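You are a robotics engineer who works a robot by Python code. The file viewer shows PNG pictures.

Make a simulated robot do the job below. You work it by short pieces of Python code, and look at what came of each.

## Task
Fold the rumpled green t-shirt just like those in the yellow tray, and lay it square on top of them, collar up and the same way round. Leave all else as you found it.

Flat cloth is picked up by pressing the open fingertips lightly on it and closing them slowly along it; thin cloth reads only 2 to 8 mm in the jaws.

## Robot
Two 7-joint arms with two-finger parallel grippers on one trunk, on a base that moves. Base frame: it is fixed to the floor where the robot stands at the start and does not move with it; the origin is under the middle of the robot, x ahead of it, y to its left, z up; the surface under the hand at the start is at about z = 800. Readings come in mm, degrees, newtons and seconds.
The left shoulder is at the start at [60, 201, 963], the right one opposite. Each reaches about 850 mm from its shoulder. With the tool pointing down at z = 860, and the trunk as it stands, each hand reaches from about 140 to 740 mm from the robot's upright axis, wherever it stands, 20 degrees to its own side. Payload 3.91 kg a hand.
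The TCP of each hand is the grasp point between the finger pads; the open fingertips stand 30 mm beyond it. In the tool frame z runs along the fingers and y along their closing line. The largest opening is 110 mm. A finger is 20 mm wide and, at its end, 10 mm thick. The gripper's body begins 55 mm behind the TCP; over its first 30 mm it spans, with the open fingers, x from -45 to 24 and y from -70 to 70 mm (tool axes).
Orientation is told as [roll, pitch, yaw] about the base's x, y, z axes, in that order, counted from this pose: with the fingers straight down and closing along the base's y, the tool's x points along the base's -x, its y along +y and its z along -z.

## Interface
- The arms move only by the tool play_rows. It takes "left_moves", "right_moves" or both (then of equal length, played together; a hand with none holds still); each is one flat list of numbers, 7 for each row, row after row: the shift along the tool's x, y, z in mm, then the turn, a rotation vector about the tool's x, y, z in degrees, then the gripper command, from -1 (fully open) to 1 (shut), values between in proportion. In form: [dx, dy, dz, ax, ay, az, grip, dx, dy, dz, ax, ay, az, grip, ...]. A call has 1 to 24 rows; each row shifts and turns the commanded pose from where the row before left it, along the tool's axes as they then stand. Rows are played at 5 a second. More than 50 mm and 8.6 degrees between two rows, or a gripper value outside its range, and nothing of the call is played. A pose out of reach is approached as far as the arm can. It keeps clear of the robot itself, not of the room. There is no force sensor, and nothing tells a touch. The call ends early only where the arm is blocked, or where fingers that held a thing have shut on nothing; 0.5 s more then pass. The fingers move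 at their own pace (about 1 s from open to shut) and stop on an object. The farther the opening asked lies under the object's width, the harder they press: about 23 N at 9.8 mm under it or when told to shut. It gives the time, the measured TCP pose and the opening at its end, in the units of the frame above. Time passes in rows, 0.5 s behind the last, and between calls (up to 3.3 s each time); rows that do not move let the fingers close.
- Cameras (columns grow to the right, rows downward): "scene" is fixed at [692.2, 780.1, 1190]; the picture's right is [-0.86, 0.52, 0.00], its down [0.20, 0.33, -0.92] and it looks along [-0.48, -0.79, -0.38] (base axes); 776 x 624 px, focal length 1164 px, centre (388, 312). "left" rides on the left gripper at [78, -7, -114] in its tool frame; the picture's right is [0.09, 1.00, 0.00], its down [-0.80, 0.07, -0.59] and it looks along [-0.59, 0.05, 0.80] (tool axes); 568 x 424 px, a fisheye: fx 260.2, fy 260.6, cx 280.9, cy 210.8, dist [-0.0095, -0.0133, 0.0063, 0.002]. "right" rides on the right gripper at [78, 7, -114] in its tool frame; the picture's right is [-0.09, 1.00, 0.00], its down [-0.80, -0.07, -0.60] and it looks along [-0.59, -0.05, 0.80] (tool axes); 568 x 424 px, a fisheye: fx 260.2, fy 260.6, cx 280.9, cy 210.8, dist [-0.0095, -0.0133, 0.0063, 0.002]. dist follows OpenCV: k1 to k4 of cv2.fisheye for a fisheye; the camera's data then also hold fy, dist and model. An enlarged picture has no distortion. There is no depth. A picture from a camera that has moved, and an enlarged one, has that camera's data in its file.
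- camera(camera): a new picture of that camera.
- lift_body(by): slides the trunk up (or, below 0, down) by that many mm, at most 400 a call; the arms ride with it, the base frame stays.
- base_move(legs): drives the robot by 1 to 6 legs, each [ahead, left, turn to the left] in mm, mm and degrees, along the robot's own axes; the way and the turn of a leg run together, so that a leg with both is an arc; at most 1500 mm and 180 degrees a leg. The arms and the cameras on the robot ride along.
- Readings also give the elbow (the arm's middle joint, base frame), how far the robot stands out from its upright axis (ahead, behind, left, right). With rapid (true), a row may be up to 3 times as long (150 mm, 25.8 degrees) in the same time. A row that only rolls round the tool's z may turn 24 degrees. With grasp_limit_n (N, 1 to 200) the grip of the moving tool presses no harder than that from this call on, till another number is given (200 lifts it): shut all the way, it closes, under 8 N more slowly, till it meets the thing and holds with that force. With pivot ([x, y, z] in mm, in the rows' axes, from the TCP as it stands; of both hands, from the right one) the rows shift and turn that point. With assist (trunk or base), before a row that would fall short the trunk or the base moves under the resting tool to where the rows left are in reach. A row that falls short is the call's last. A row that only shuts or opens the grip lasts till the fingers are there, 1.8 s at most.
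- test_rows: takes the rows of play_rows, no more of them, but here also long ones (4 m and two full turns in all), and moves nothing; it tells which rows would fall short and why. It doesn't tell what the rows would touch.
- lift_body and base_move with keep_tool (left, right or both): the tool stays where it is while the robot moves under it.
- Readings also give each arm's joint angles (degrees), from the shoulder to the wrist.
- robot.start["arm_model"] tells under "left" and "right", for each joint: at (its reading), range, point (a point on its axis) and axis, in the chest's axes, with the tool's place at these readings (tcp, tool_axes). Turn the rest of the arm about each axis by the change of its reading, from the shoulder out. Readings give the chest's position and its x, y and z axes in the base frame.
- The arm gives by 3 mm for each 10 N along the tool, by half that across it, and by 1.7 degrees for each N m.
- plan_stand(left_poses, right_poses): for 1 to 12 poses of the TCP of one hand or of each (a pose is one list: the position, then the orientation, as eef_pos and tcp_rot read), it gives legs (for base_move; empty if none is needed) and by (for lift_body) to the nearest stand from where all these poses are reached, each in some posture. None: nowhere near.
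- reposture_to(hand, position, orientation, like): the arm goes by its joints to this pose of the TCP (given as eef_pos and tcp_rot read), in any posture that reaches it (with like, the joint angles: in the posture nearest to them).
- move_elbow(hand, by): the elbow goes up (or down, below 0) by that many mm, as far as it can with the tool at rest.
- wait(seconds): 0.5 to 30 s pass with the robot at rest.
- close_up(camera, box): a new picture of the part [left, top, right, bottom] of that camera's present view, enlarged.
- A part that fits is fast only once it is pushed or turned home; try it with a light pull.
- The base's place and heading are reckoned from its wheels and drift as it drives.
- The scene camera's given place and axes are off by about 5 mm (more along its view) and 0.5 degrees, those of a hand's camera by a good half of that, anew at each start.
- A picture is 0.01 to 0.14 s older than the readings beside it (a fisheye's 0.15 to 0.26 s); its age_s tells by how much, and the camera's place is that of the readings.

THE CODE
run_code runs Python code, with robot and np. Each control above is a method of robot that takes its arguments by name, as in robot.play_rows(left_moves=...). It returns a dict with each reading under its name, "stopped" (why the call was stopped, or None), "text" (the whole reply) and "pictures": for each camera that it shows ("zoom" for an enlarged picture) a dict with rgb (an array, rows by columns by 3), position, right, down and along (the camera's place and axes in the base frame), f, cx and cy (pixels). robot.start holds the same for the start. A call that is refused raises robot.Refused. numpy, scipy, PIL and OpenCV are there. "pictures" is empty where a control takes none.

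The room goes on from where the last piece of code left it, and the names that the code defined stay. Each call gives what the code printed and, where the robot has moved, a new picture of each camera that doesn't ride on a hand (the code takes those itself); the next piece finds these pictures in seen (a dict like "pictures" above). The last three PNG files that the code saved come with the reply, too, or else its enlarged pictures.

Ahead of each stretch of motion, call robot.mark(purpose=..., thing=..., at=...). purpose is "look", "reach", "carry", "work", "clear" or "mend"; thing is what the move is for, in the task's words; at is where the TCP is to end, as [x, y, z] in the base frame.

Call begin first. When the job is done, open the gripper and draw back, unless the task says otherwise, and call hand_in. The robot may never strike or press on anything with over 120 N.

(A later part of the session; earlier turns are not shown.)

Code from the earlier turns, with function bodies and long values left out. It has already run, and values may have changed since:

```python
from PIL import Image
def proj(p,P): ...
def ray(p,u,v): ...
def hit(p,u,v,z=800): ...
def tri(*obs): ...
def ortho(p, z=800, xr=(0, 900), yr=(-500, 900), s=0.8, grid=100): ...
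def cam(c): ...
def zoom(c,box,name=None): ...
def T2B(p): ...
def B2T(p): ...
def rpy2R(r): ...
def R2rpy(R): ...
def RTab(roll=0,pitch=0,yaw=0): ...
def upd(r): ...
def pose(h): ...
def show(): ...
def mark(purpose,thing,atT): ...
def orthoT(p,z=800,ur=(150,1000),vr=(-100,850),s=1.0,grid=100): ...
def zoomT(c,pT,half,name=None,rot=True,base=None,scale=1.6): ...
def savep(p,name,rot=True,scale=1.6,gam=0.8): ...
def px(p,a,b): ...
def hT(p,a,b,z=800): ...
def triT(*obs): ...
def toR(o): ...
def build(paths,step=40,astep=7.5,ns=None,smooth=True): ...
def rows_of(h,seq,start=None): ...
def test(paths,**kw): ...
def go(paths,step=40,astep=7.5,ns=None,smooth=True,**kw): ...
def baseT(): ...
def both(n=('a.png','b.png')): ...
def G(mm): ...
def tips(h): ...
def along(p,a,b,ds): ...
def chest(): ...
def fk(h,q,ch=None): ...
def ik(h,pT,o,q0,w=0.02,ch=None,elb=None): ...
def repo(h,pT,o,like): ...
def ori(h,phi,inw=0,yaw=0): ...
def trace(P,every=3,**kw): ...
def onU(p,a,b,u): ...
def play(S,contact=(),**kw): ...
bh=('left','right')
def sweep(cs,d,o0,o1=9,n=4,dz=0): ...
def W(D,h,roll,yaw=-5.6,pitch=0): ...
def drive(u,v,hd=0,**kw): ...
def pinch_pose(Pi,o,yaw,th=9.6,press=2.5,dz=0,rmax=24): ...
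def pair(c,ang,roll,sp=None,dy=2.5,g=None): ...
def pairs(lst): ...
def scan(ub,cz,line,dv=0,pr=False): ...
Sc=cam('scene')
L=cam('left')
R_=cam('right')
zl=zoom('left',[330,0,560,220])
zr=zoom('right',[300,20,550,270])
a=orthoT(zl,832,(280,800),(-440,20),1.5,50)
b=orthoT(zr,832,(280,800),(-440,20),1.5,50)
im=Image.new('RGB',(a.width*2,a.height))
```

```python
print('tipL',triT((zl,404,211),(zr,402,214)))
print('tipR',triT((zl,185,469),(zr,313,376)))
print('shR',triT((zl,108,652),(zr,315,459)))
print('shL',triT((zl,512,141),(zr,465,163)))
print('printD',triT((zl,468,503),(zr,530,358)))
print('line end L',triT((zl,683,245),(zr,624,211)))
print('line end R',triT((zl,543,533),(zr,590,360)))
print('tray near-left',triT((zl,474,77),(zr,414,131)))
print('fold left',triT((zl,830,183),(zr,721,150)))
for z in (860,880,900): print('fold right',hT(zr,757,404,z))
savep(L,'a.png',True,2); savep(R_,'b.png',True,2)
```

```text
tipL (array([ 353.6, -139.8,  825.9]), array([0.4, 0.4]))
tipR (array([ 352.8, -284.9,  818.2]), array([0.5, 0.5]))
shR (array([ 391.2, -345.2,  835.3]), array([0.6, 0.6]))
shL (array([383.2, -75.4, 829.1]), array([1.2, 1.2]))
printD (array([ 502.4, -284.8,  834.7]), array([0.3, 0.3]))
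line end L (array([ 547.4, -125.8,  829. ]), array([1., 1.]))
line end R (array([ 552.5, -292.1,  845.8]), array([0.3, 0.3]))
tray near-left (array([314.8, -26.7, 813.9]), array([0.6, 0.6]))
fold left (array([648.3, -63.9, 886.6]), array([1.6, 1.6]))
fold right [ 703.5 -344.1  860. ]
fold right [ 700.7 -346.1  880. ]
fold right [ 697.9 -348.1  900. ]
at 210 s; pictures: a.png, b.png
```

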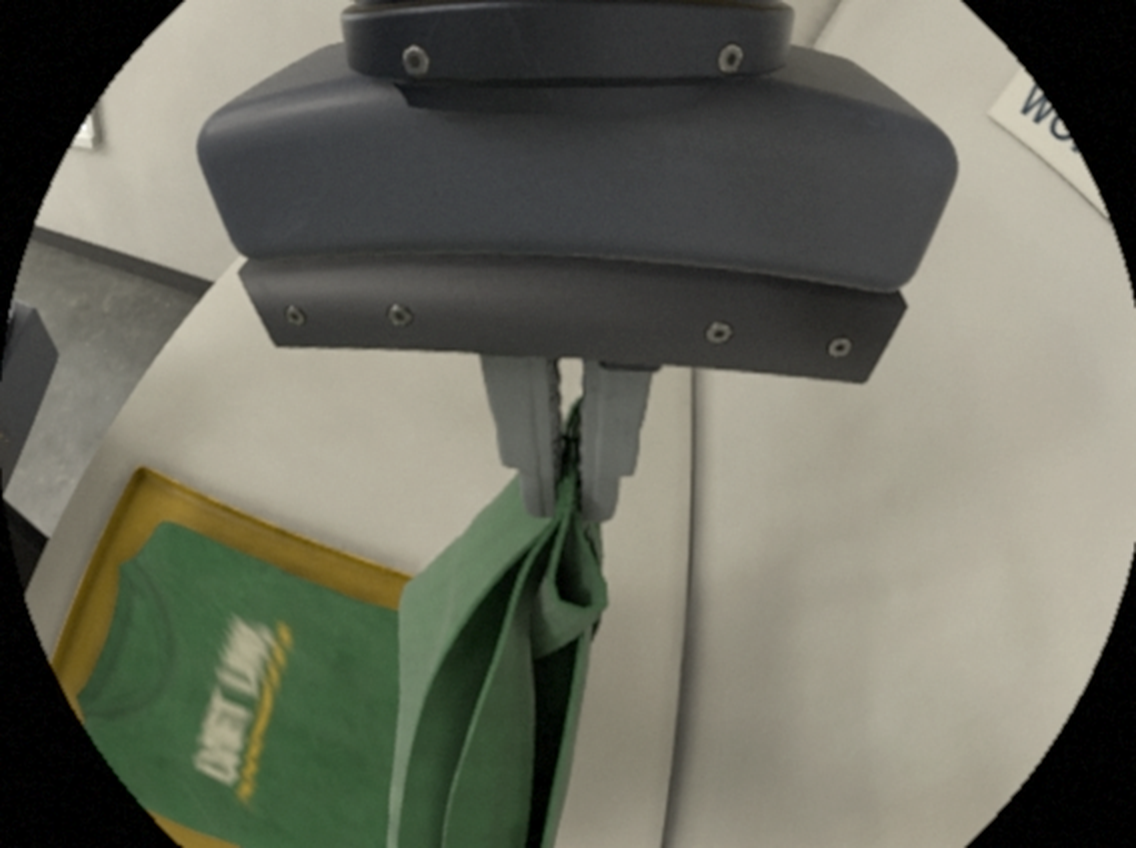

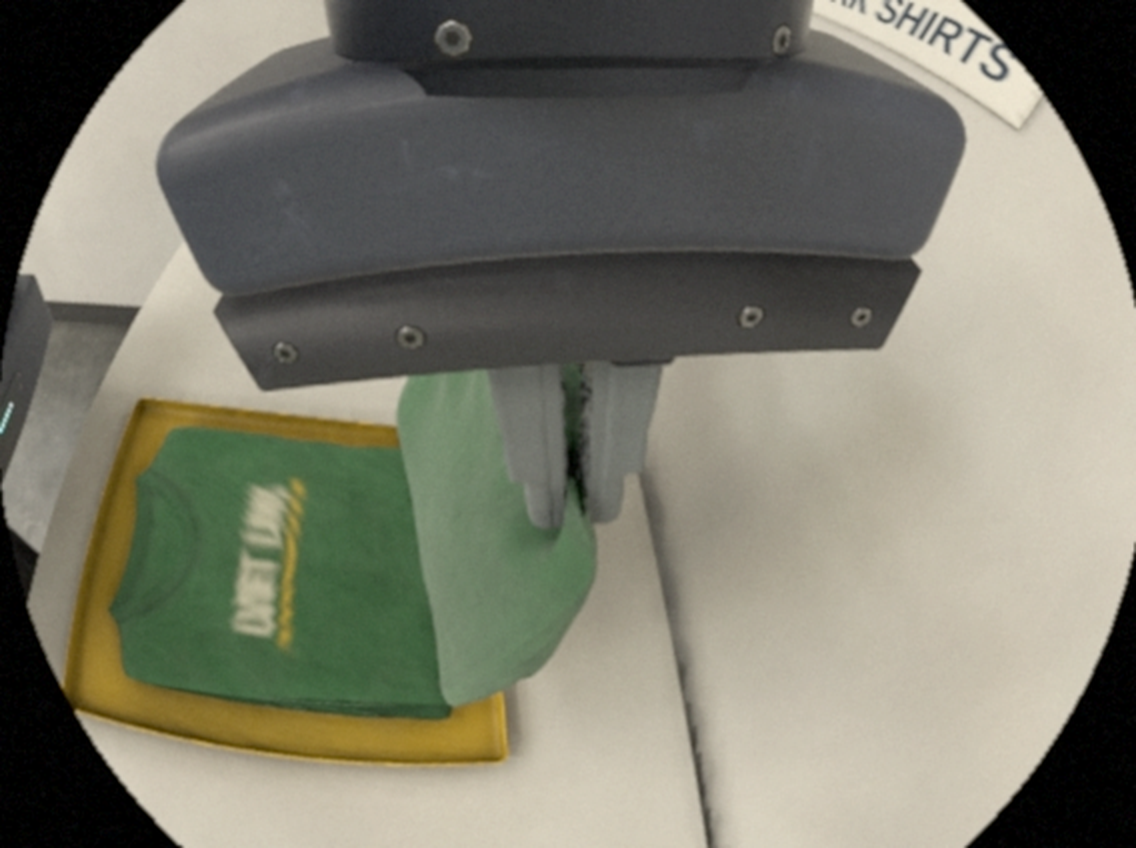

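```python
z1=zoom('right',[245,110,315,200]); savep(z1,'a.png',True,1.6,0.6)
z2=zoom('right',[260,50,360,150]); savep(z2,'b.png',True,1.6,0.6)
z3=zoom('left',[235,85,325,185]); savep(z3,'c.png',True,1.6,0.6)
```

```text
at 210 s; pictures: a.png, b.png, c.png
```

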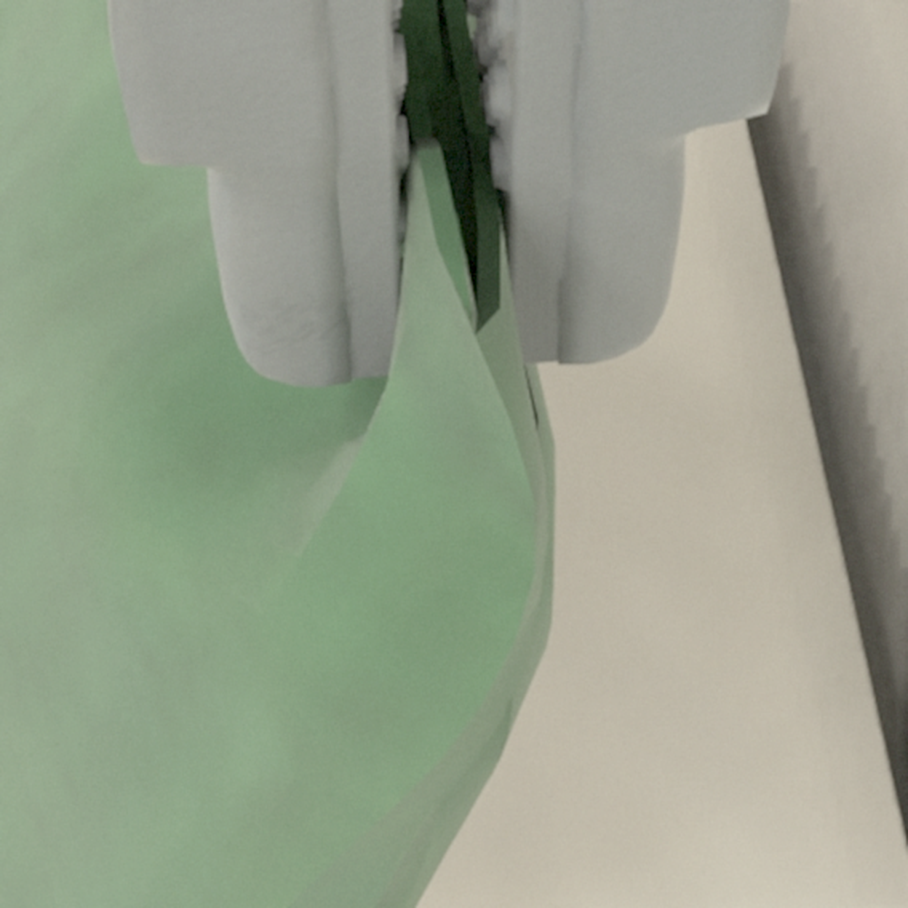

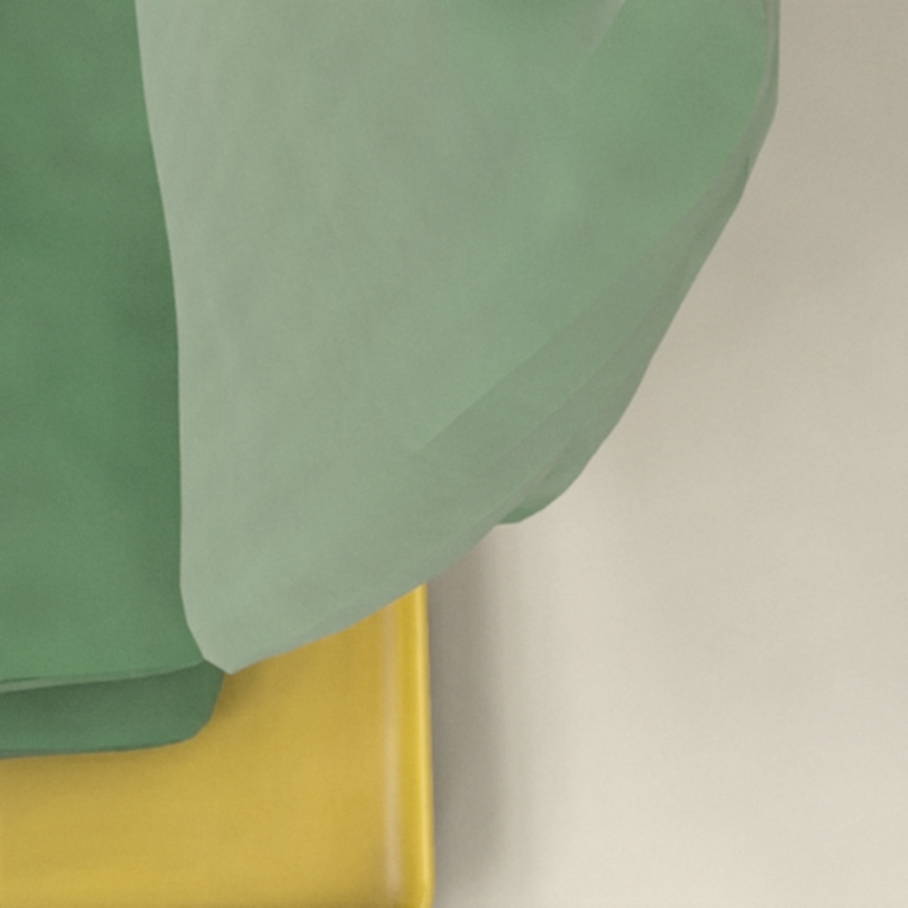

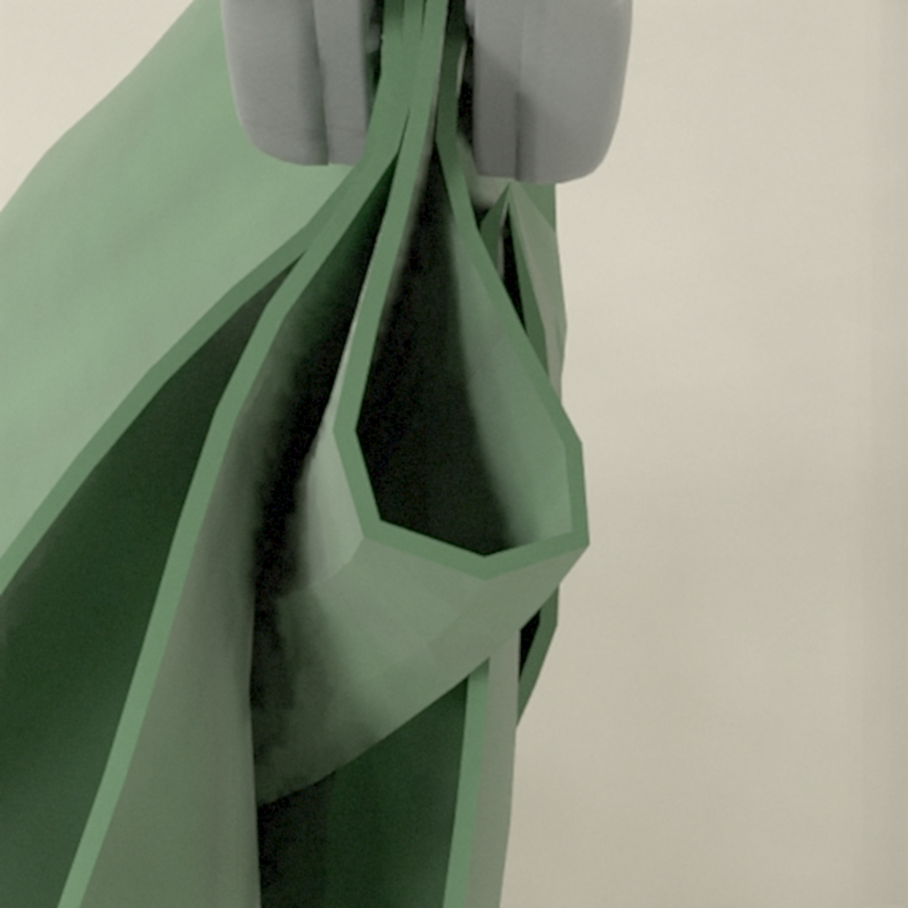

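```python
ZS=833; UF=703
def tcp(d,h,ro,v=-211): 
    a=np.radians(-ro); return [UF-d-30*np.sin(a),v,ZS+h+30*np.cos(a)]
LD=[(tcp(-12,335,-22,-212),82,-22),(tcp(-8,310,-23,-212),81,-23),(tcp(55,280,-24,-212),84,-24),(tcp(150,208,-25),89,-25),(tcp(235,122,-27,-210),90,-27),(tcp(292,55,-30,-210),90,-30),(tcp(320,18,-32,-210),90,-32)]
for x in LD: print(np.round(x[0]),x[1:])
Pall=pairs(LD); trace(Pall,every=2,step=25); r=test(Pall,step=25)
```

```text
[ 704. -212. 1196.] (82, -22)
[ 699. -212. 1171.] (81, -23)
[ 636. -212. 1140.] (84, -24)
[ 540. -211. 1068.] (89, -25)
[ 454. -210.  982.] (90, -27)
[ 396. -210.  914.] (90, -30)
[ 367. -210.  876.] (90, -32)
left
   [ 718. -107. 1196.] [-25  51 -22  43  -5  70  95] 0.0 [ 335.  -43. 1376.]
   [ 716. -107. 1171.] [-25  50 -22  50  -5  63  95] 0.0 [ 330.  -40. 1381.]
   [ 689. -107. 1155.] [-29  45 -24  62  -6  56  98] 0.0 [ 307.  -37. 1402.]
   [ 647. -107. 1140.] [-34  39 -26  76  -9  48 103] 0.0 [ 275.  -33. 1425.]
   [ 612. -106. 1120.] [-38  36 -29  87 -11  42 108] 0.0 [ 253.  -32. 1437.]
   [ 577. -106. 1096.] [-43  34 -32  97 -14  35 113] 0.0 [ 236.  -34. 1446.]
   [ 542. -105. 1068.] [-48  33 -36 107 -16  28 119] 0.0 [ 222.  -43. 1451.]
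   [ 506. -105. 1036.] [-53  35 -41 116 -17  18 124] 0.0 [ 213.  -60. 1452.]
   [ 471. -104.  999.] [-58  39 -45 125 -17   7 128] 0.0 [ 212.  -91. 1446.]
   [ 439. -104.  965.] [-61  46 -47 132 -14  -5 131] 0.0 [ 217. -131. 1431.]
   [ 410. -104.  931.] [-62  55 -46 138  -9 -17 133] 0.0 [ 226. -175. 1403.]
   [ 382. -104.  895.] [-63  66 -41 142  -2 -31 136] 0.0 [ 238. -224. 1358.]
   [ 367. -104.  876.] [-63  73 -38 143   2 -37 138] 0.0 [ 242. -249. 1328.]
right
   [ 689. -317. 1196.] [-20  46   1  52 -32  71 -56] 0.0 [ 324. -418. 1387.]
   [ 683. -317. 1171.] [-20  44   0  59 -33  65 -52] 0.0 [ 318. -422. 1392.]
   [ 659. -317. 1155.] [-20  40  -1  69 -34  60 -50] 0.0 [ 301. -432. 1406.]
   [ 625. -317. 1140.] [-22  35  -1  80 -36  54 -46] 0.0 [ 278. -442. 1421.]
   [ 596. -317. 1120.] [-22  32  -2  90 -38  48 -43] 0.0 [ 263. -448. 1429.]
   [ 568. -317. 1096.] [-24  30  -4  98 -42  42 -40] 0.0 [ 251. -452. 1435.]
   [ 538. -317. 1068.] [-26  29  -6 107 -46  36 -34] 0.0 [ 243. -451. 1439.]
   [ 505. -316. 1036.] [-30  29 -11 116 -55  28 -23] 0.0 [ 238. -438. 1443.]
   [ 471. -316.  999.] [-39  32 -21 124 -70  19  -3] 0.0 [ 237. -405. 1444.]
   [ 439. -316.  965.] [ -38   36  -18  132 -105   20   35] 0.0 [ 256. -393. 1434.]
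   [ 410. -316.  931.] [ -28   42   -7  137 -126   32   57] 0.0 [ 296. -399. 1409.]
   [ 382. -316.  895.] [ -24   52   -1  141 -138   46   72] 0.0 [ 342. -384. 1367.]
   [ 367. -316.  876.] [ -22   59    0  143 -142   53   78] 0.0 [ 365. -370. 1338.]
25 rows; every row is in reach
at 210 s; pictures: scene
```

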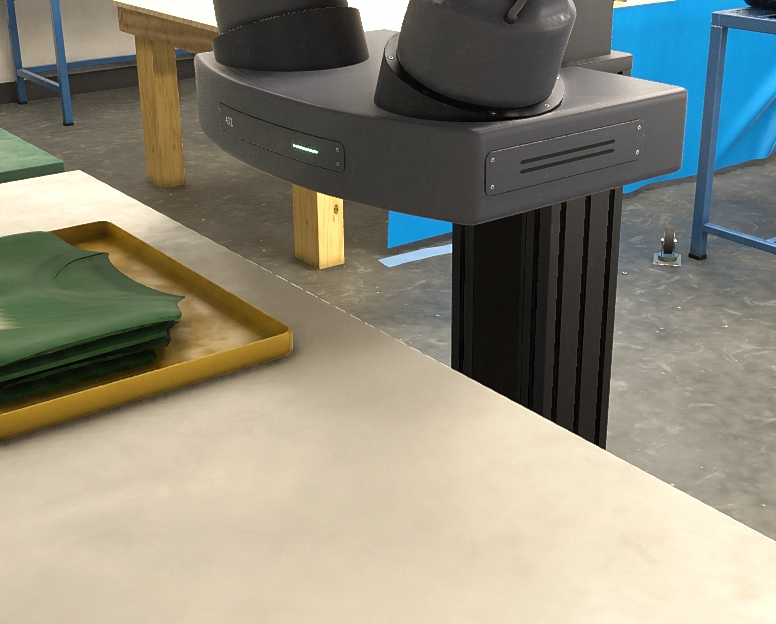

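```python
mark('carry','folded green t-shirt',LD[-1][0])
ok=go(pairs(LD[:4]),step=[16,14,24,26],astep=4); show()
L,R_=both()
```

```text
left T [ 541.9 -103.5 1067.8] rpyT [-24.8   0.2  91.5] open 6.1 J [-48.1, 33.2, -36.7, 106.6, -15.2, 28.0, 118.9] elbT [ 219.  -40. 1450.]
right T [ 537.5 -315.2 1068.7] rpyT [-24.7   0.   86.3] open 4.9 J [-25.1, 28.2, -5.4, 107.0, -45.6, 36.2, -34.6] elbT [ 239. -448. 1440.]
baseT [  37.8 -204.4] 5.9 chest z 1137.3 out [540.0, 290.0, 300.0, 300.0] t 213.4 stopped None
at 214 s; pictures: scene, a.png, b.png
```

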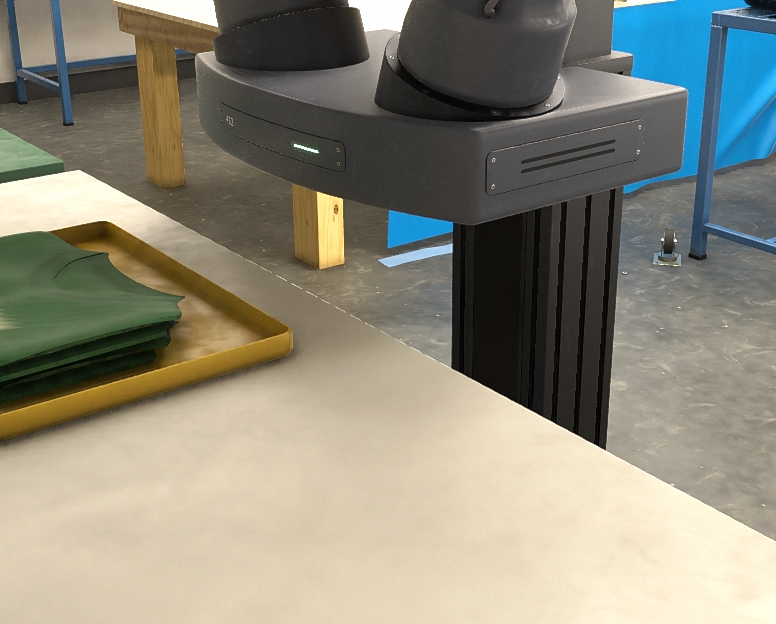

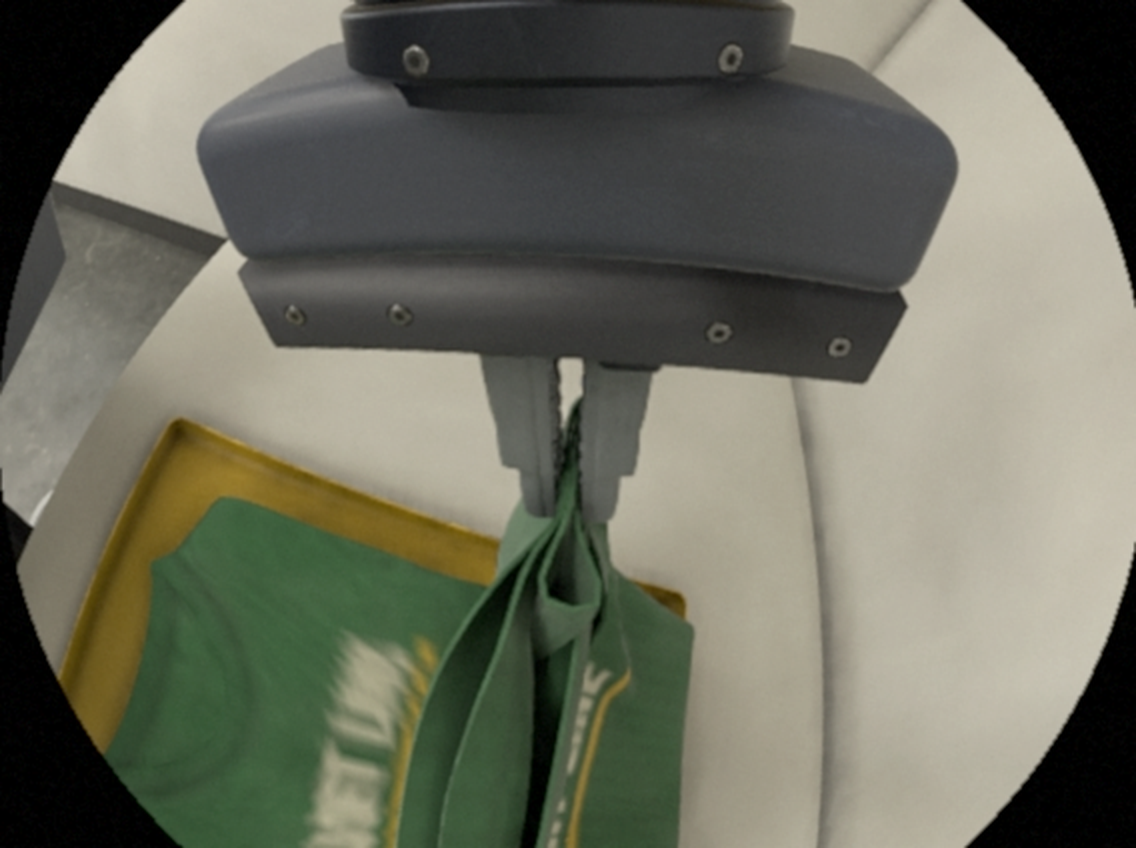

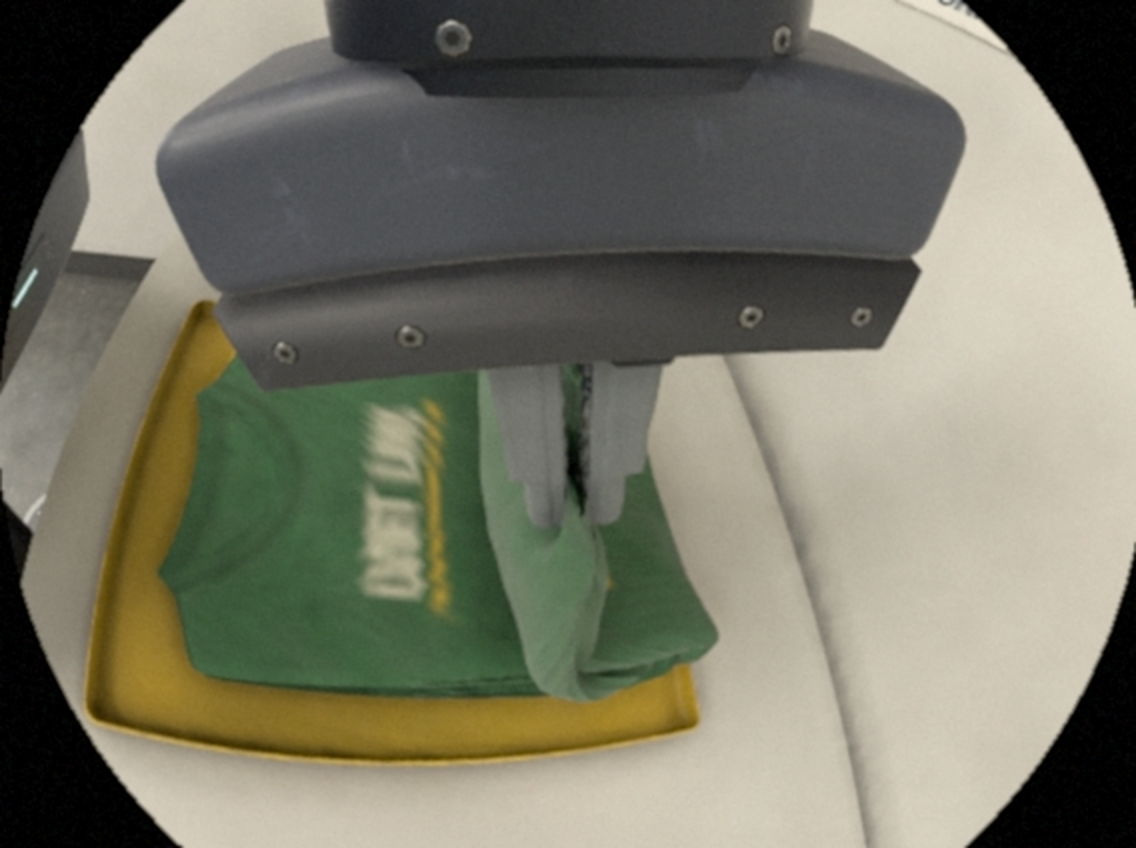

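```python
for z in (835,850,865,880): print(z,'left corner',hT(L,692,626,z),'left edge mid',hT(L,680,845,z),'right corner',hT(R_,716,637,z),'right edge',hT(R_,648,460,z))
print('tray far-left',hT(L,683,594,818),'far-right',hT(R_,698,722,818))
zl=zoom('left',[180,0,330,150]); savep(zl,'a.png',True,1.6,0.7)
zr=zoom('right',[190,50,330,200]); savep(zr,'b.png',True,1.6,0.7)
a=orthoT(L,850,(280,820),(-440,20),1.5,50); b=orthoT(R_,850,(280,820),(-440,20),1.5,50)
im=Image.new('RGB',(a.width*2,a.height)); im.paste(a,(0,0)); im.paste(b,(a.width,0)); im.save('c.png')
```

```text
835 left corner [753.3 -66.5 835. ] left edge mid [ 756.3 -249.   835. ] right corner [ 778.1 -325.6  835. ] right edge [ 751.8 -152.1  835. ]
850 left corner [742.2 -71.6 850. ] left edge mid [ 745.1 -246.   850. ] right corner [ 764.6 -328.5  850. ] right edge [ 739.5 -162.8  850. ]
865 left corner [731.1 -76.7 865. ] left edge mid [ 733.8 -243.1  865. ] right corner [ 751.1 -331.4  865. ] right edge [ 727.2 -173.5  865. ]
880 left corner [719.9 -81.9 880. ] left edge mid [ 722.6 -240.1  880. ] right corner [ 737.6 -334.3  880. ] right edge [ 714.9 -184.2  880. ]
tray far-left [755.2 -33.1 818. ] far-right [ 753.6 -393.6  818. ]
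at 214 s; pictures: a.png, b.png, c.png
```

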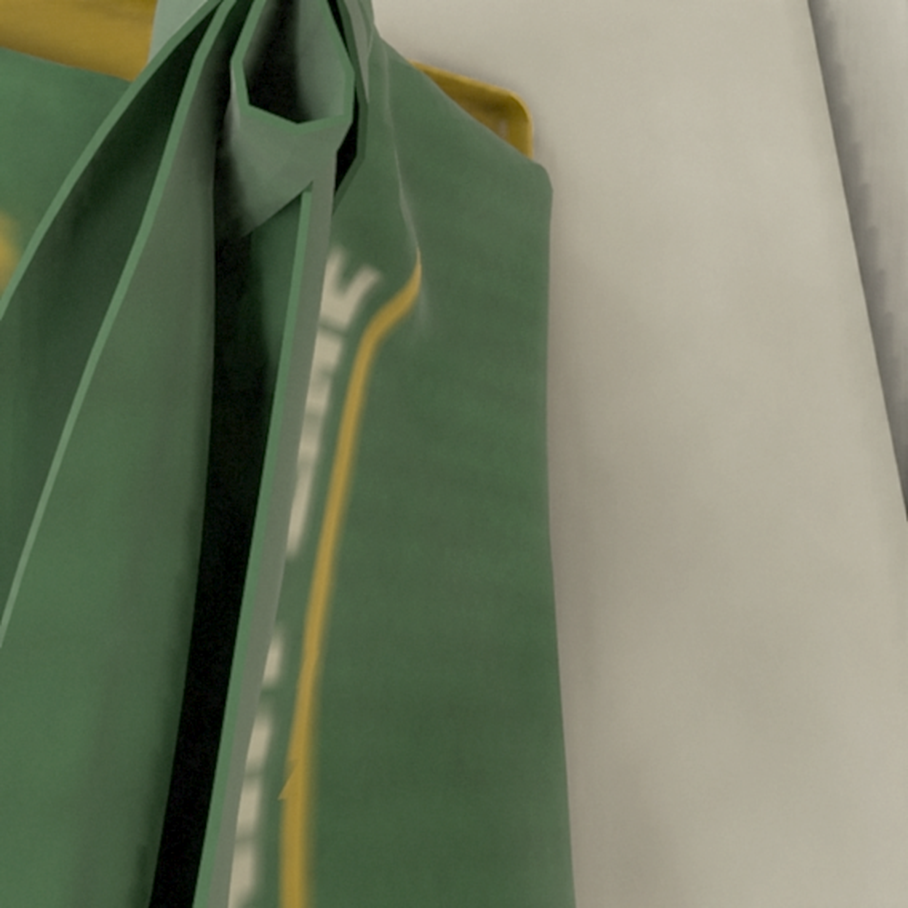

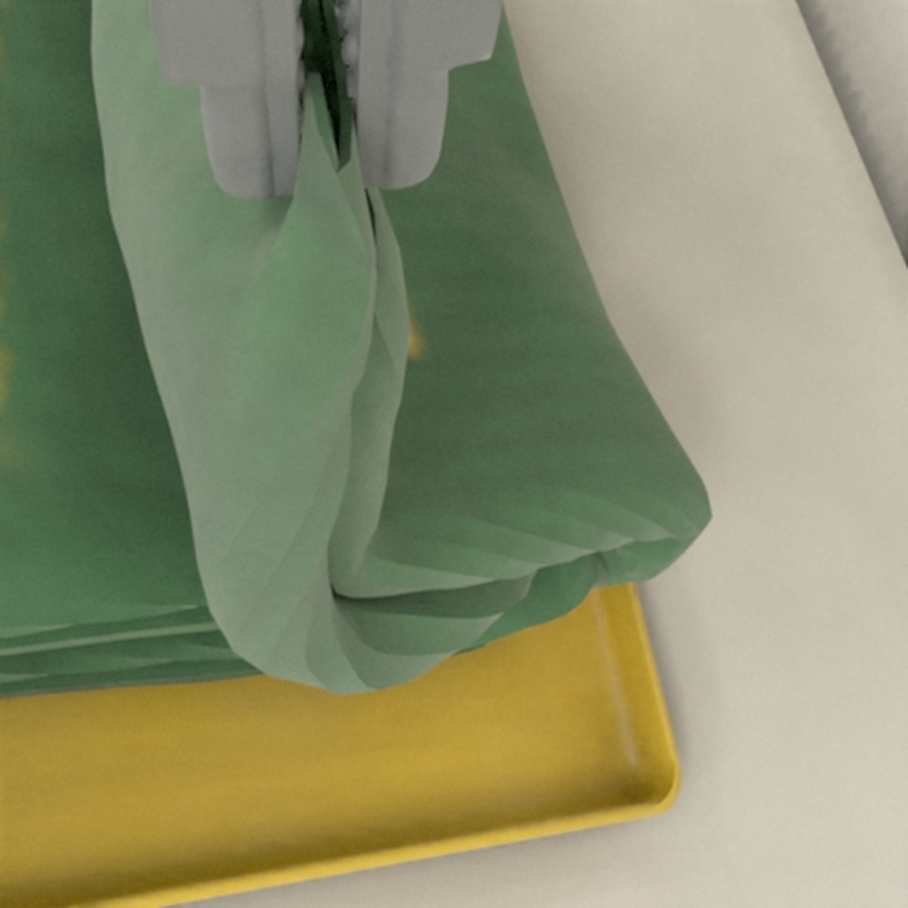

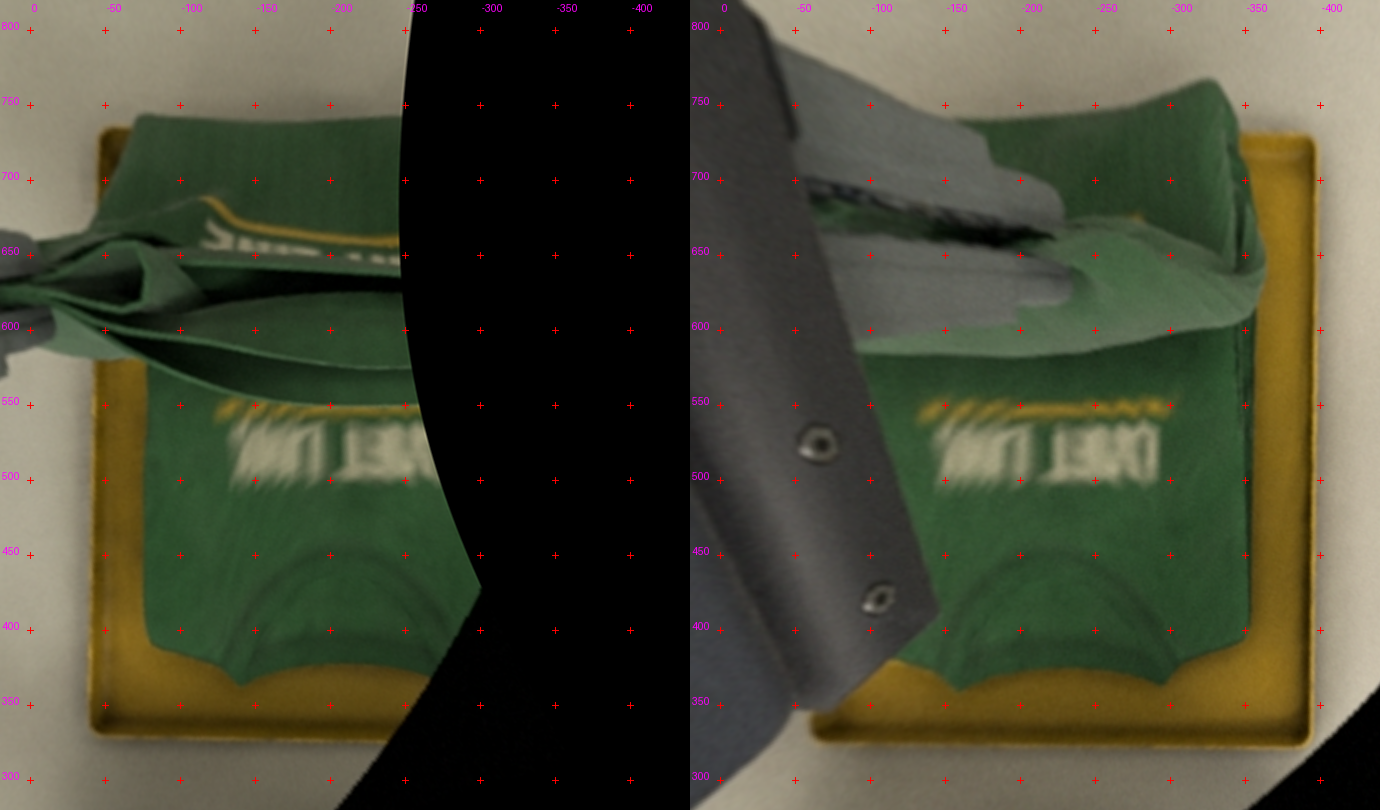

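```python
LD2=[(tcp(235,126,-26,-210),90,-26),(tcp(288,62,-29,-210),90,-29),(tcp(314,24,-32,-210),90,-32)]
P=pairs(LD2); r=test(P,step=20)
if 'every row' in r['text']:
    ok=go(P,step=[22,18,12],astep=4,contact=bh); show()
    L,R_=both()
```

```text
14 rows; every row is in reach
left T [ 372.8 -103.9  882.7] rpyT [-32.2   0.1  92.5] open 7.0 J [-64.5, 71.8, -39.7, 142.4, 0.7, -35.4, 138.1] elbT [ 234. -243. 1336.]
right T [ 372.1 -315.1  882.8] rpyT [-31.9   0.1  87.5] open 4.9 J [-25.1, 57.0, -3.1, 142.4, -142.9, 49.8, 78.6] elbT [ 352. -361. 1352.]
baseT [  37.8 -204.4] 5.9 chest z 1137.6 out [390.0, 290.0, 300.0, 300.0] t 217.2 stopped None
at 217 s; pictures: scene, a.png, b.png
```

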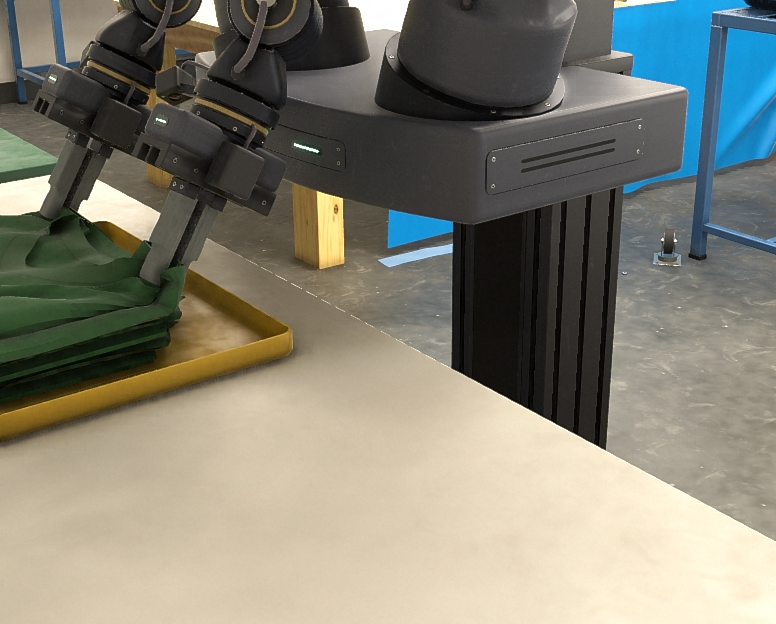

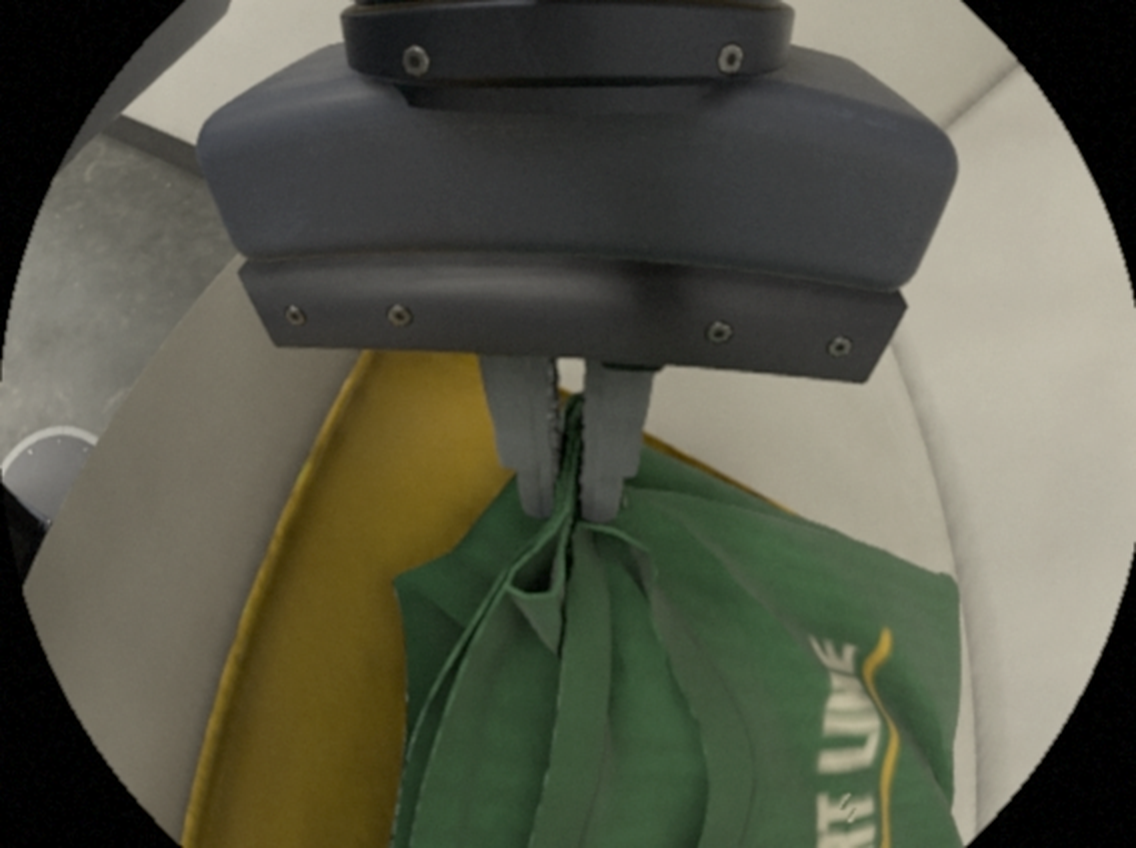

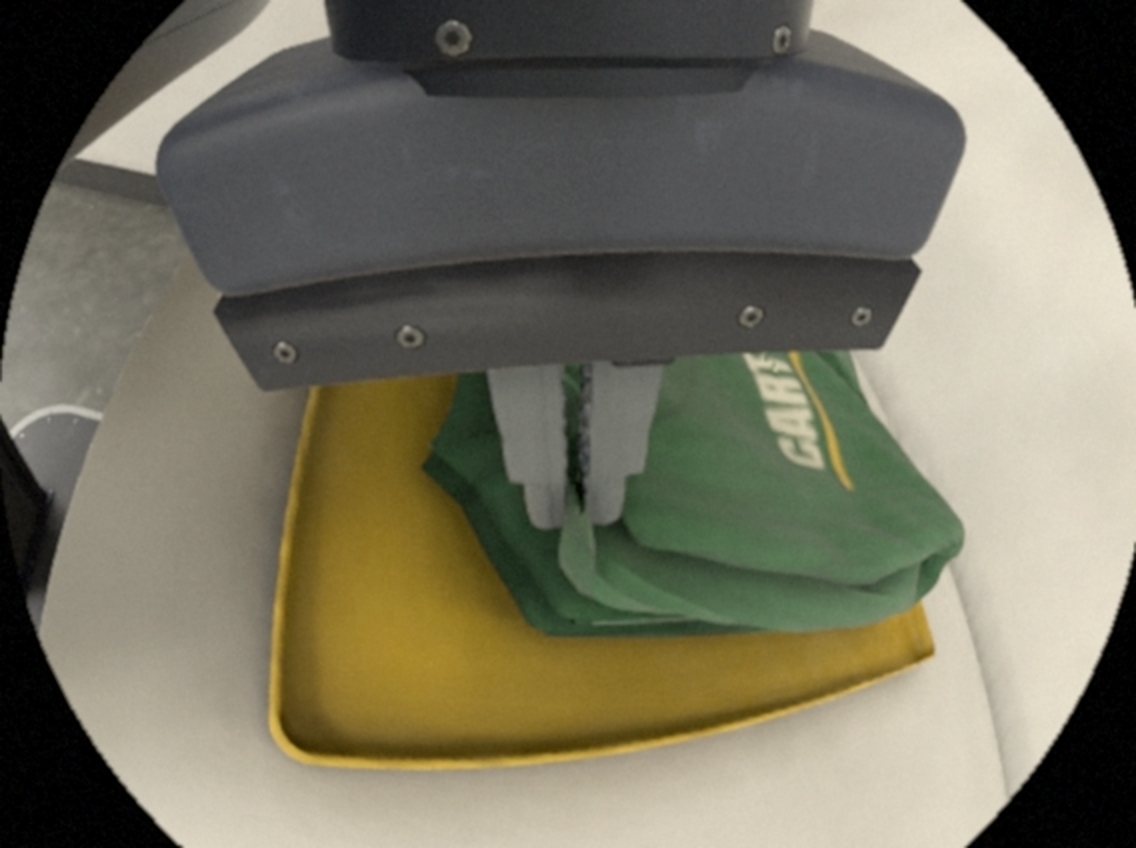

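```python
zs=zoom('scene',[0,170,260,420]); savep(zs,'a.png',False,1.5,0.6)
zr=zoom('right',[70,70,330,270]); savep(zr,'b.png',True,1.8,0.7)
zl=zoom('left',[70,0,380,230]); savep(zl,'c.png',True,1.8,0.7)
for z in (850,865,880): print(z,'left corner',hT(L,955,578,z),'right corner',hT(R_,963,530,z))
```

```text
850 left corner [782.  -34.7 850. ] right corner [ 890.2 -286.6  850. ]
865 left corner [729.8 -51.7 865. ] right corner [ 819.4 -299.   865. ]
880 left corner [677.6 -68.6 880. ] right corner [ 748.7 -311.4  880. ]
at 217 s; pictures: a.png, b.png, c.png
```

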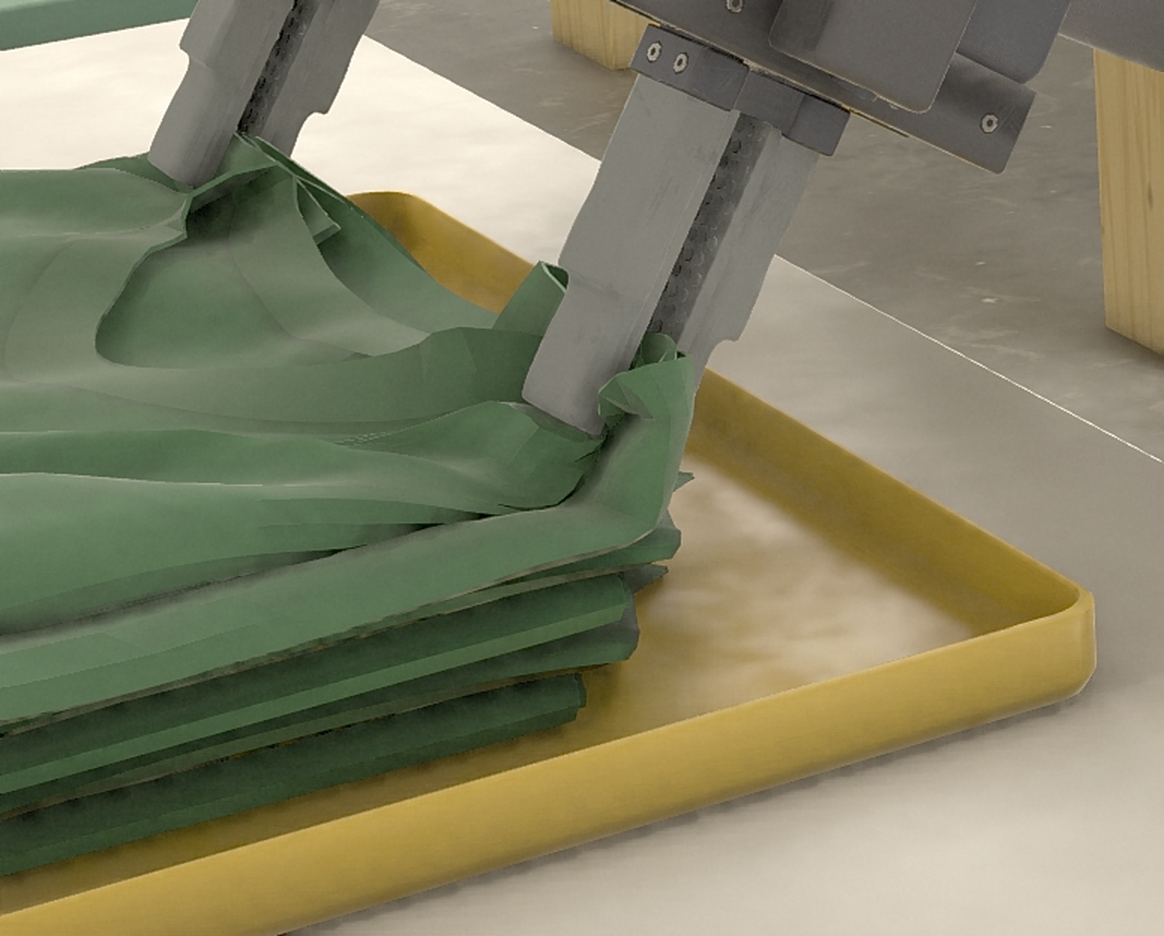

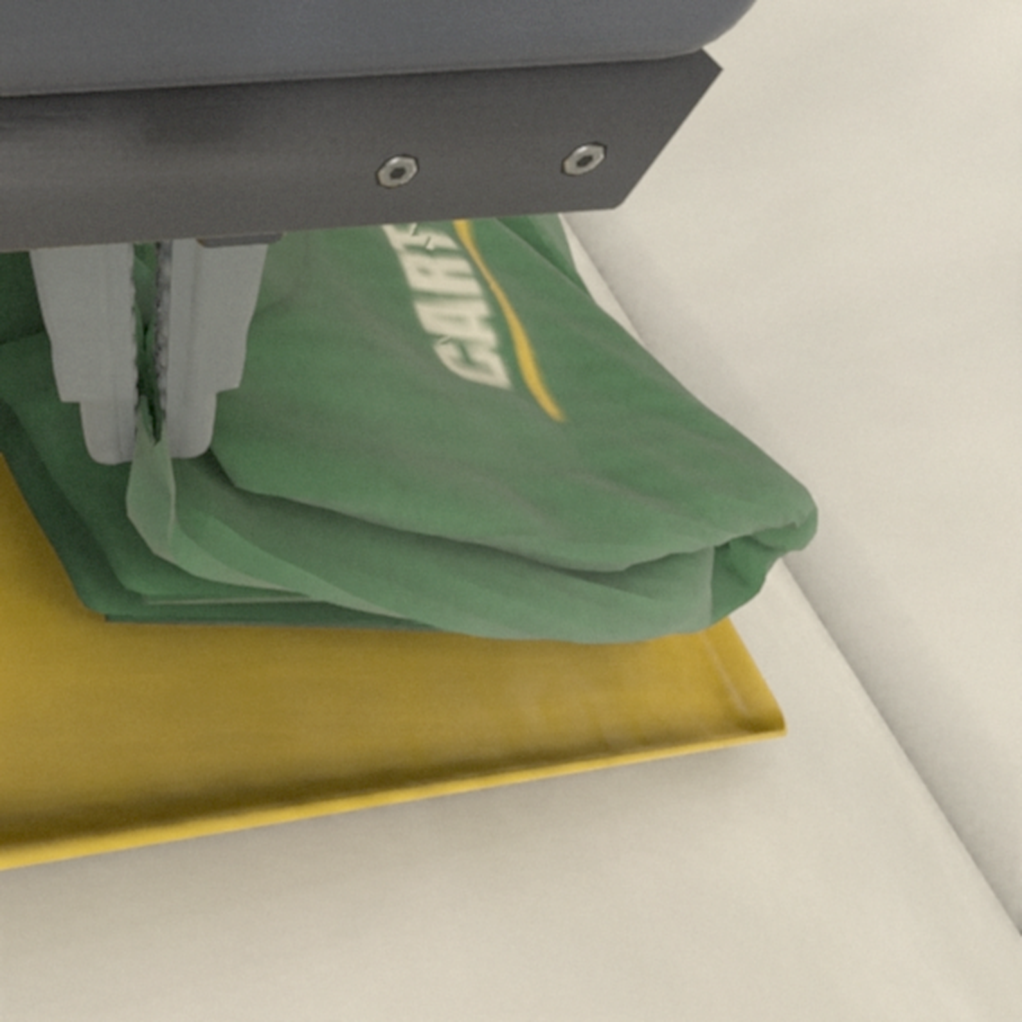

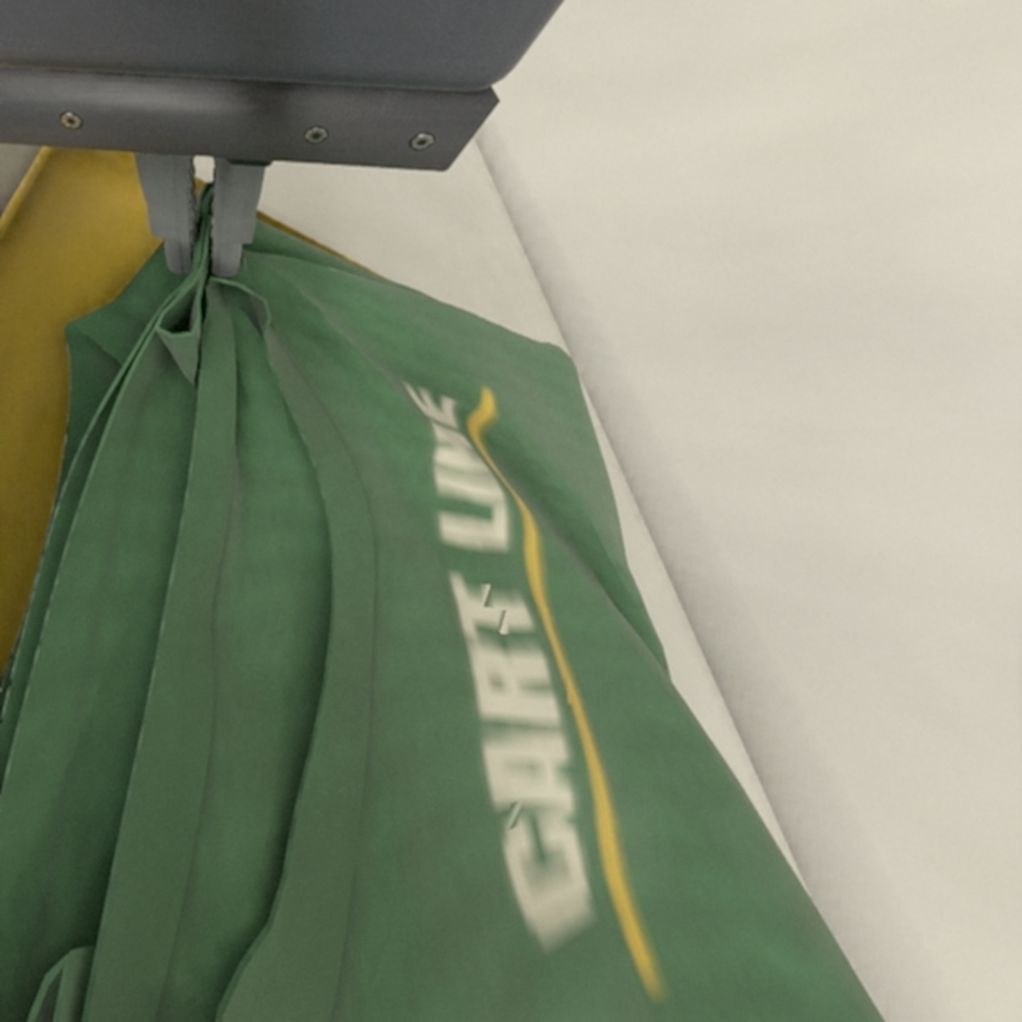

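```python
print('line R end',triT((zl,658,997),(zr,561,419)))
print('C bottom',triT((zl,592,915),(zr,510,387)))
print('C top',triT((zl,545,948),(zr,465,380)))
print('T mark',triT((zl,503,622),(zr,432,242)))
print('C mark',triT((zl,516,815),(zr,440,342)))
zs['_s']=1.5
for z in (850,860,870):
    print(z,'backneck',hT(zl,160,680,z),hT(zl,95,1000,z),'hem',hT(zl,50,560,z),hT(zl,0,760,z),'frontneck',hT(zl,332,560,z),'line L end',hT(zl,486,390,z))
print('tip L',triT((zl,210,280),(zs,520,330)))
a=orthoT(L,865,(300,820),(-420,0),1.6,50); b=orthoT(R_,865,(300,820),(-420,0),1.6,50)
im=Image.new('RGB',(a.width*2,a.height)); im.paste(a,(0,0)); im.paste(b,(a.width,0)); im.save('c.png')
```

```text
line R end (array([ 578.6, -286.3,  862.6]), array([0.9, 0.9]))
C bottom (array([ 561.4, -272.8,  858.1]), array([0.8, 0.8]))
C top (array([ 533.6, -274.6,  856.7]), array([0.6, 0.6]))
T mark (array([ 543.2, -207.7,  862.9]), array([1.4, 1.4]))
C mark (array([ 537.3, -253.9,  853. ]), array([0.4, 0.4]))
850 backneck [ 397.  -222.2  850. ] [ 391.8 -261.6  850. ] hem [ 360.3 -201.4  850. ] [ 361.4 -232.2  850. ] frontneck [ 461.6 -195.7  850. ] line L end [ 609.3 -106.4  850. ]
860 backneck [ 391.3 -219.4  860. ] [ 386.4 -255.7  860. ] hem [ 357.3 -200.1  860. ] [ 358.3 -228.6  860. ] frontneck [ 451.  -194.8  860. ] line L end [ 587.5 -112.3  860. ]
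870 backneck [ 385.5 -216.5  870. ] [ 381.1 -249.9  870. ] hem [ 354.4 -198.8  870. ] [ 355.3 -224.9  870. ] frontneck [ 440.4 -194.   870. ] line L end [ 565.7 -118.1  870. ]
tip L (array([ 390.5, -121.2,  869.2]), array([5.2, 5.2]))
at 217 s; pictures: c.png
```

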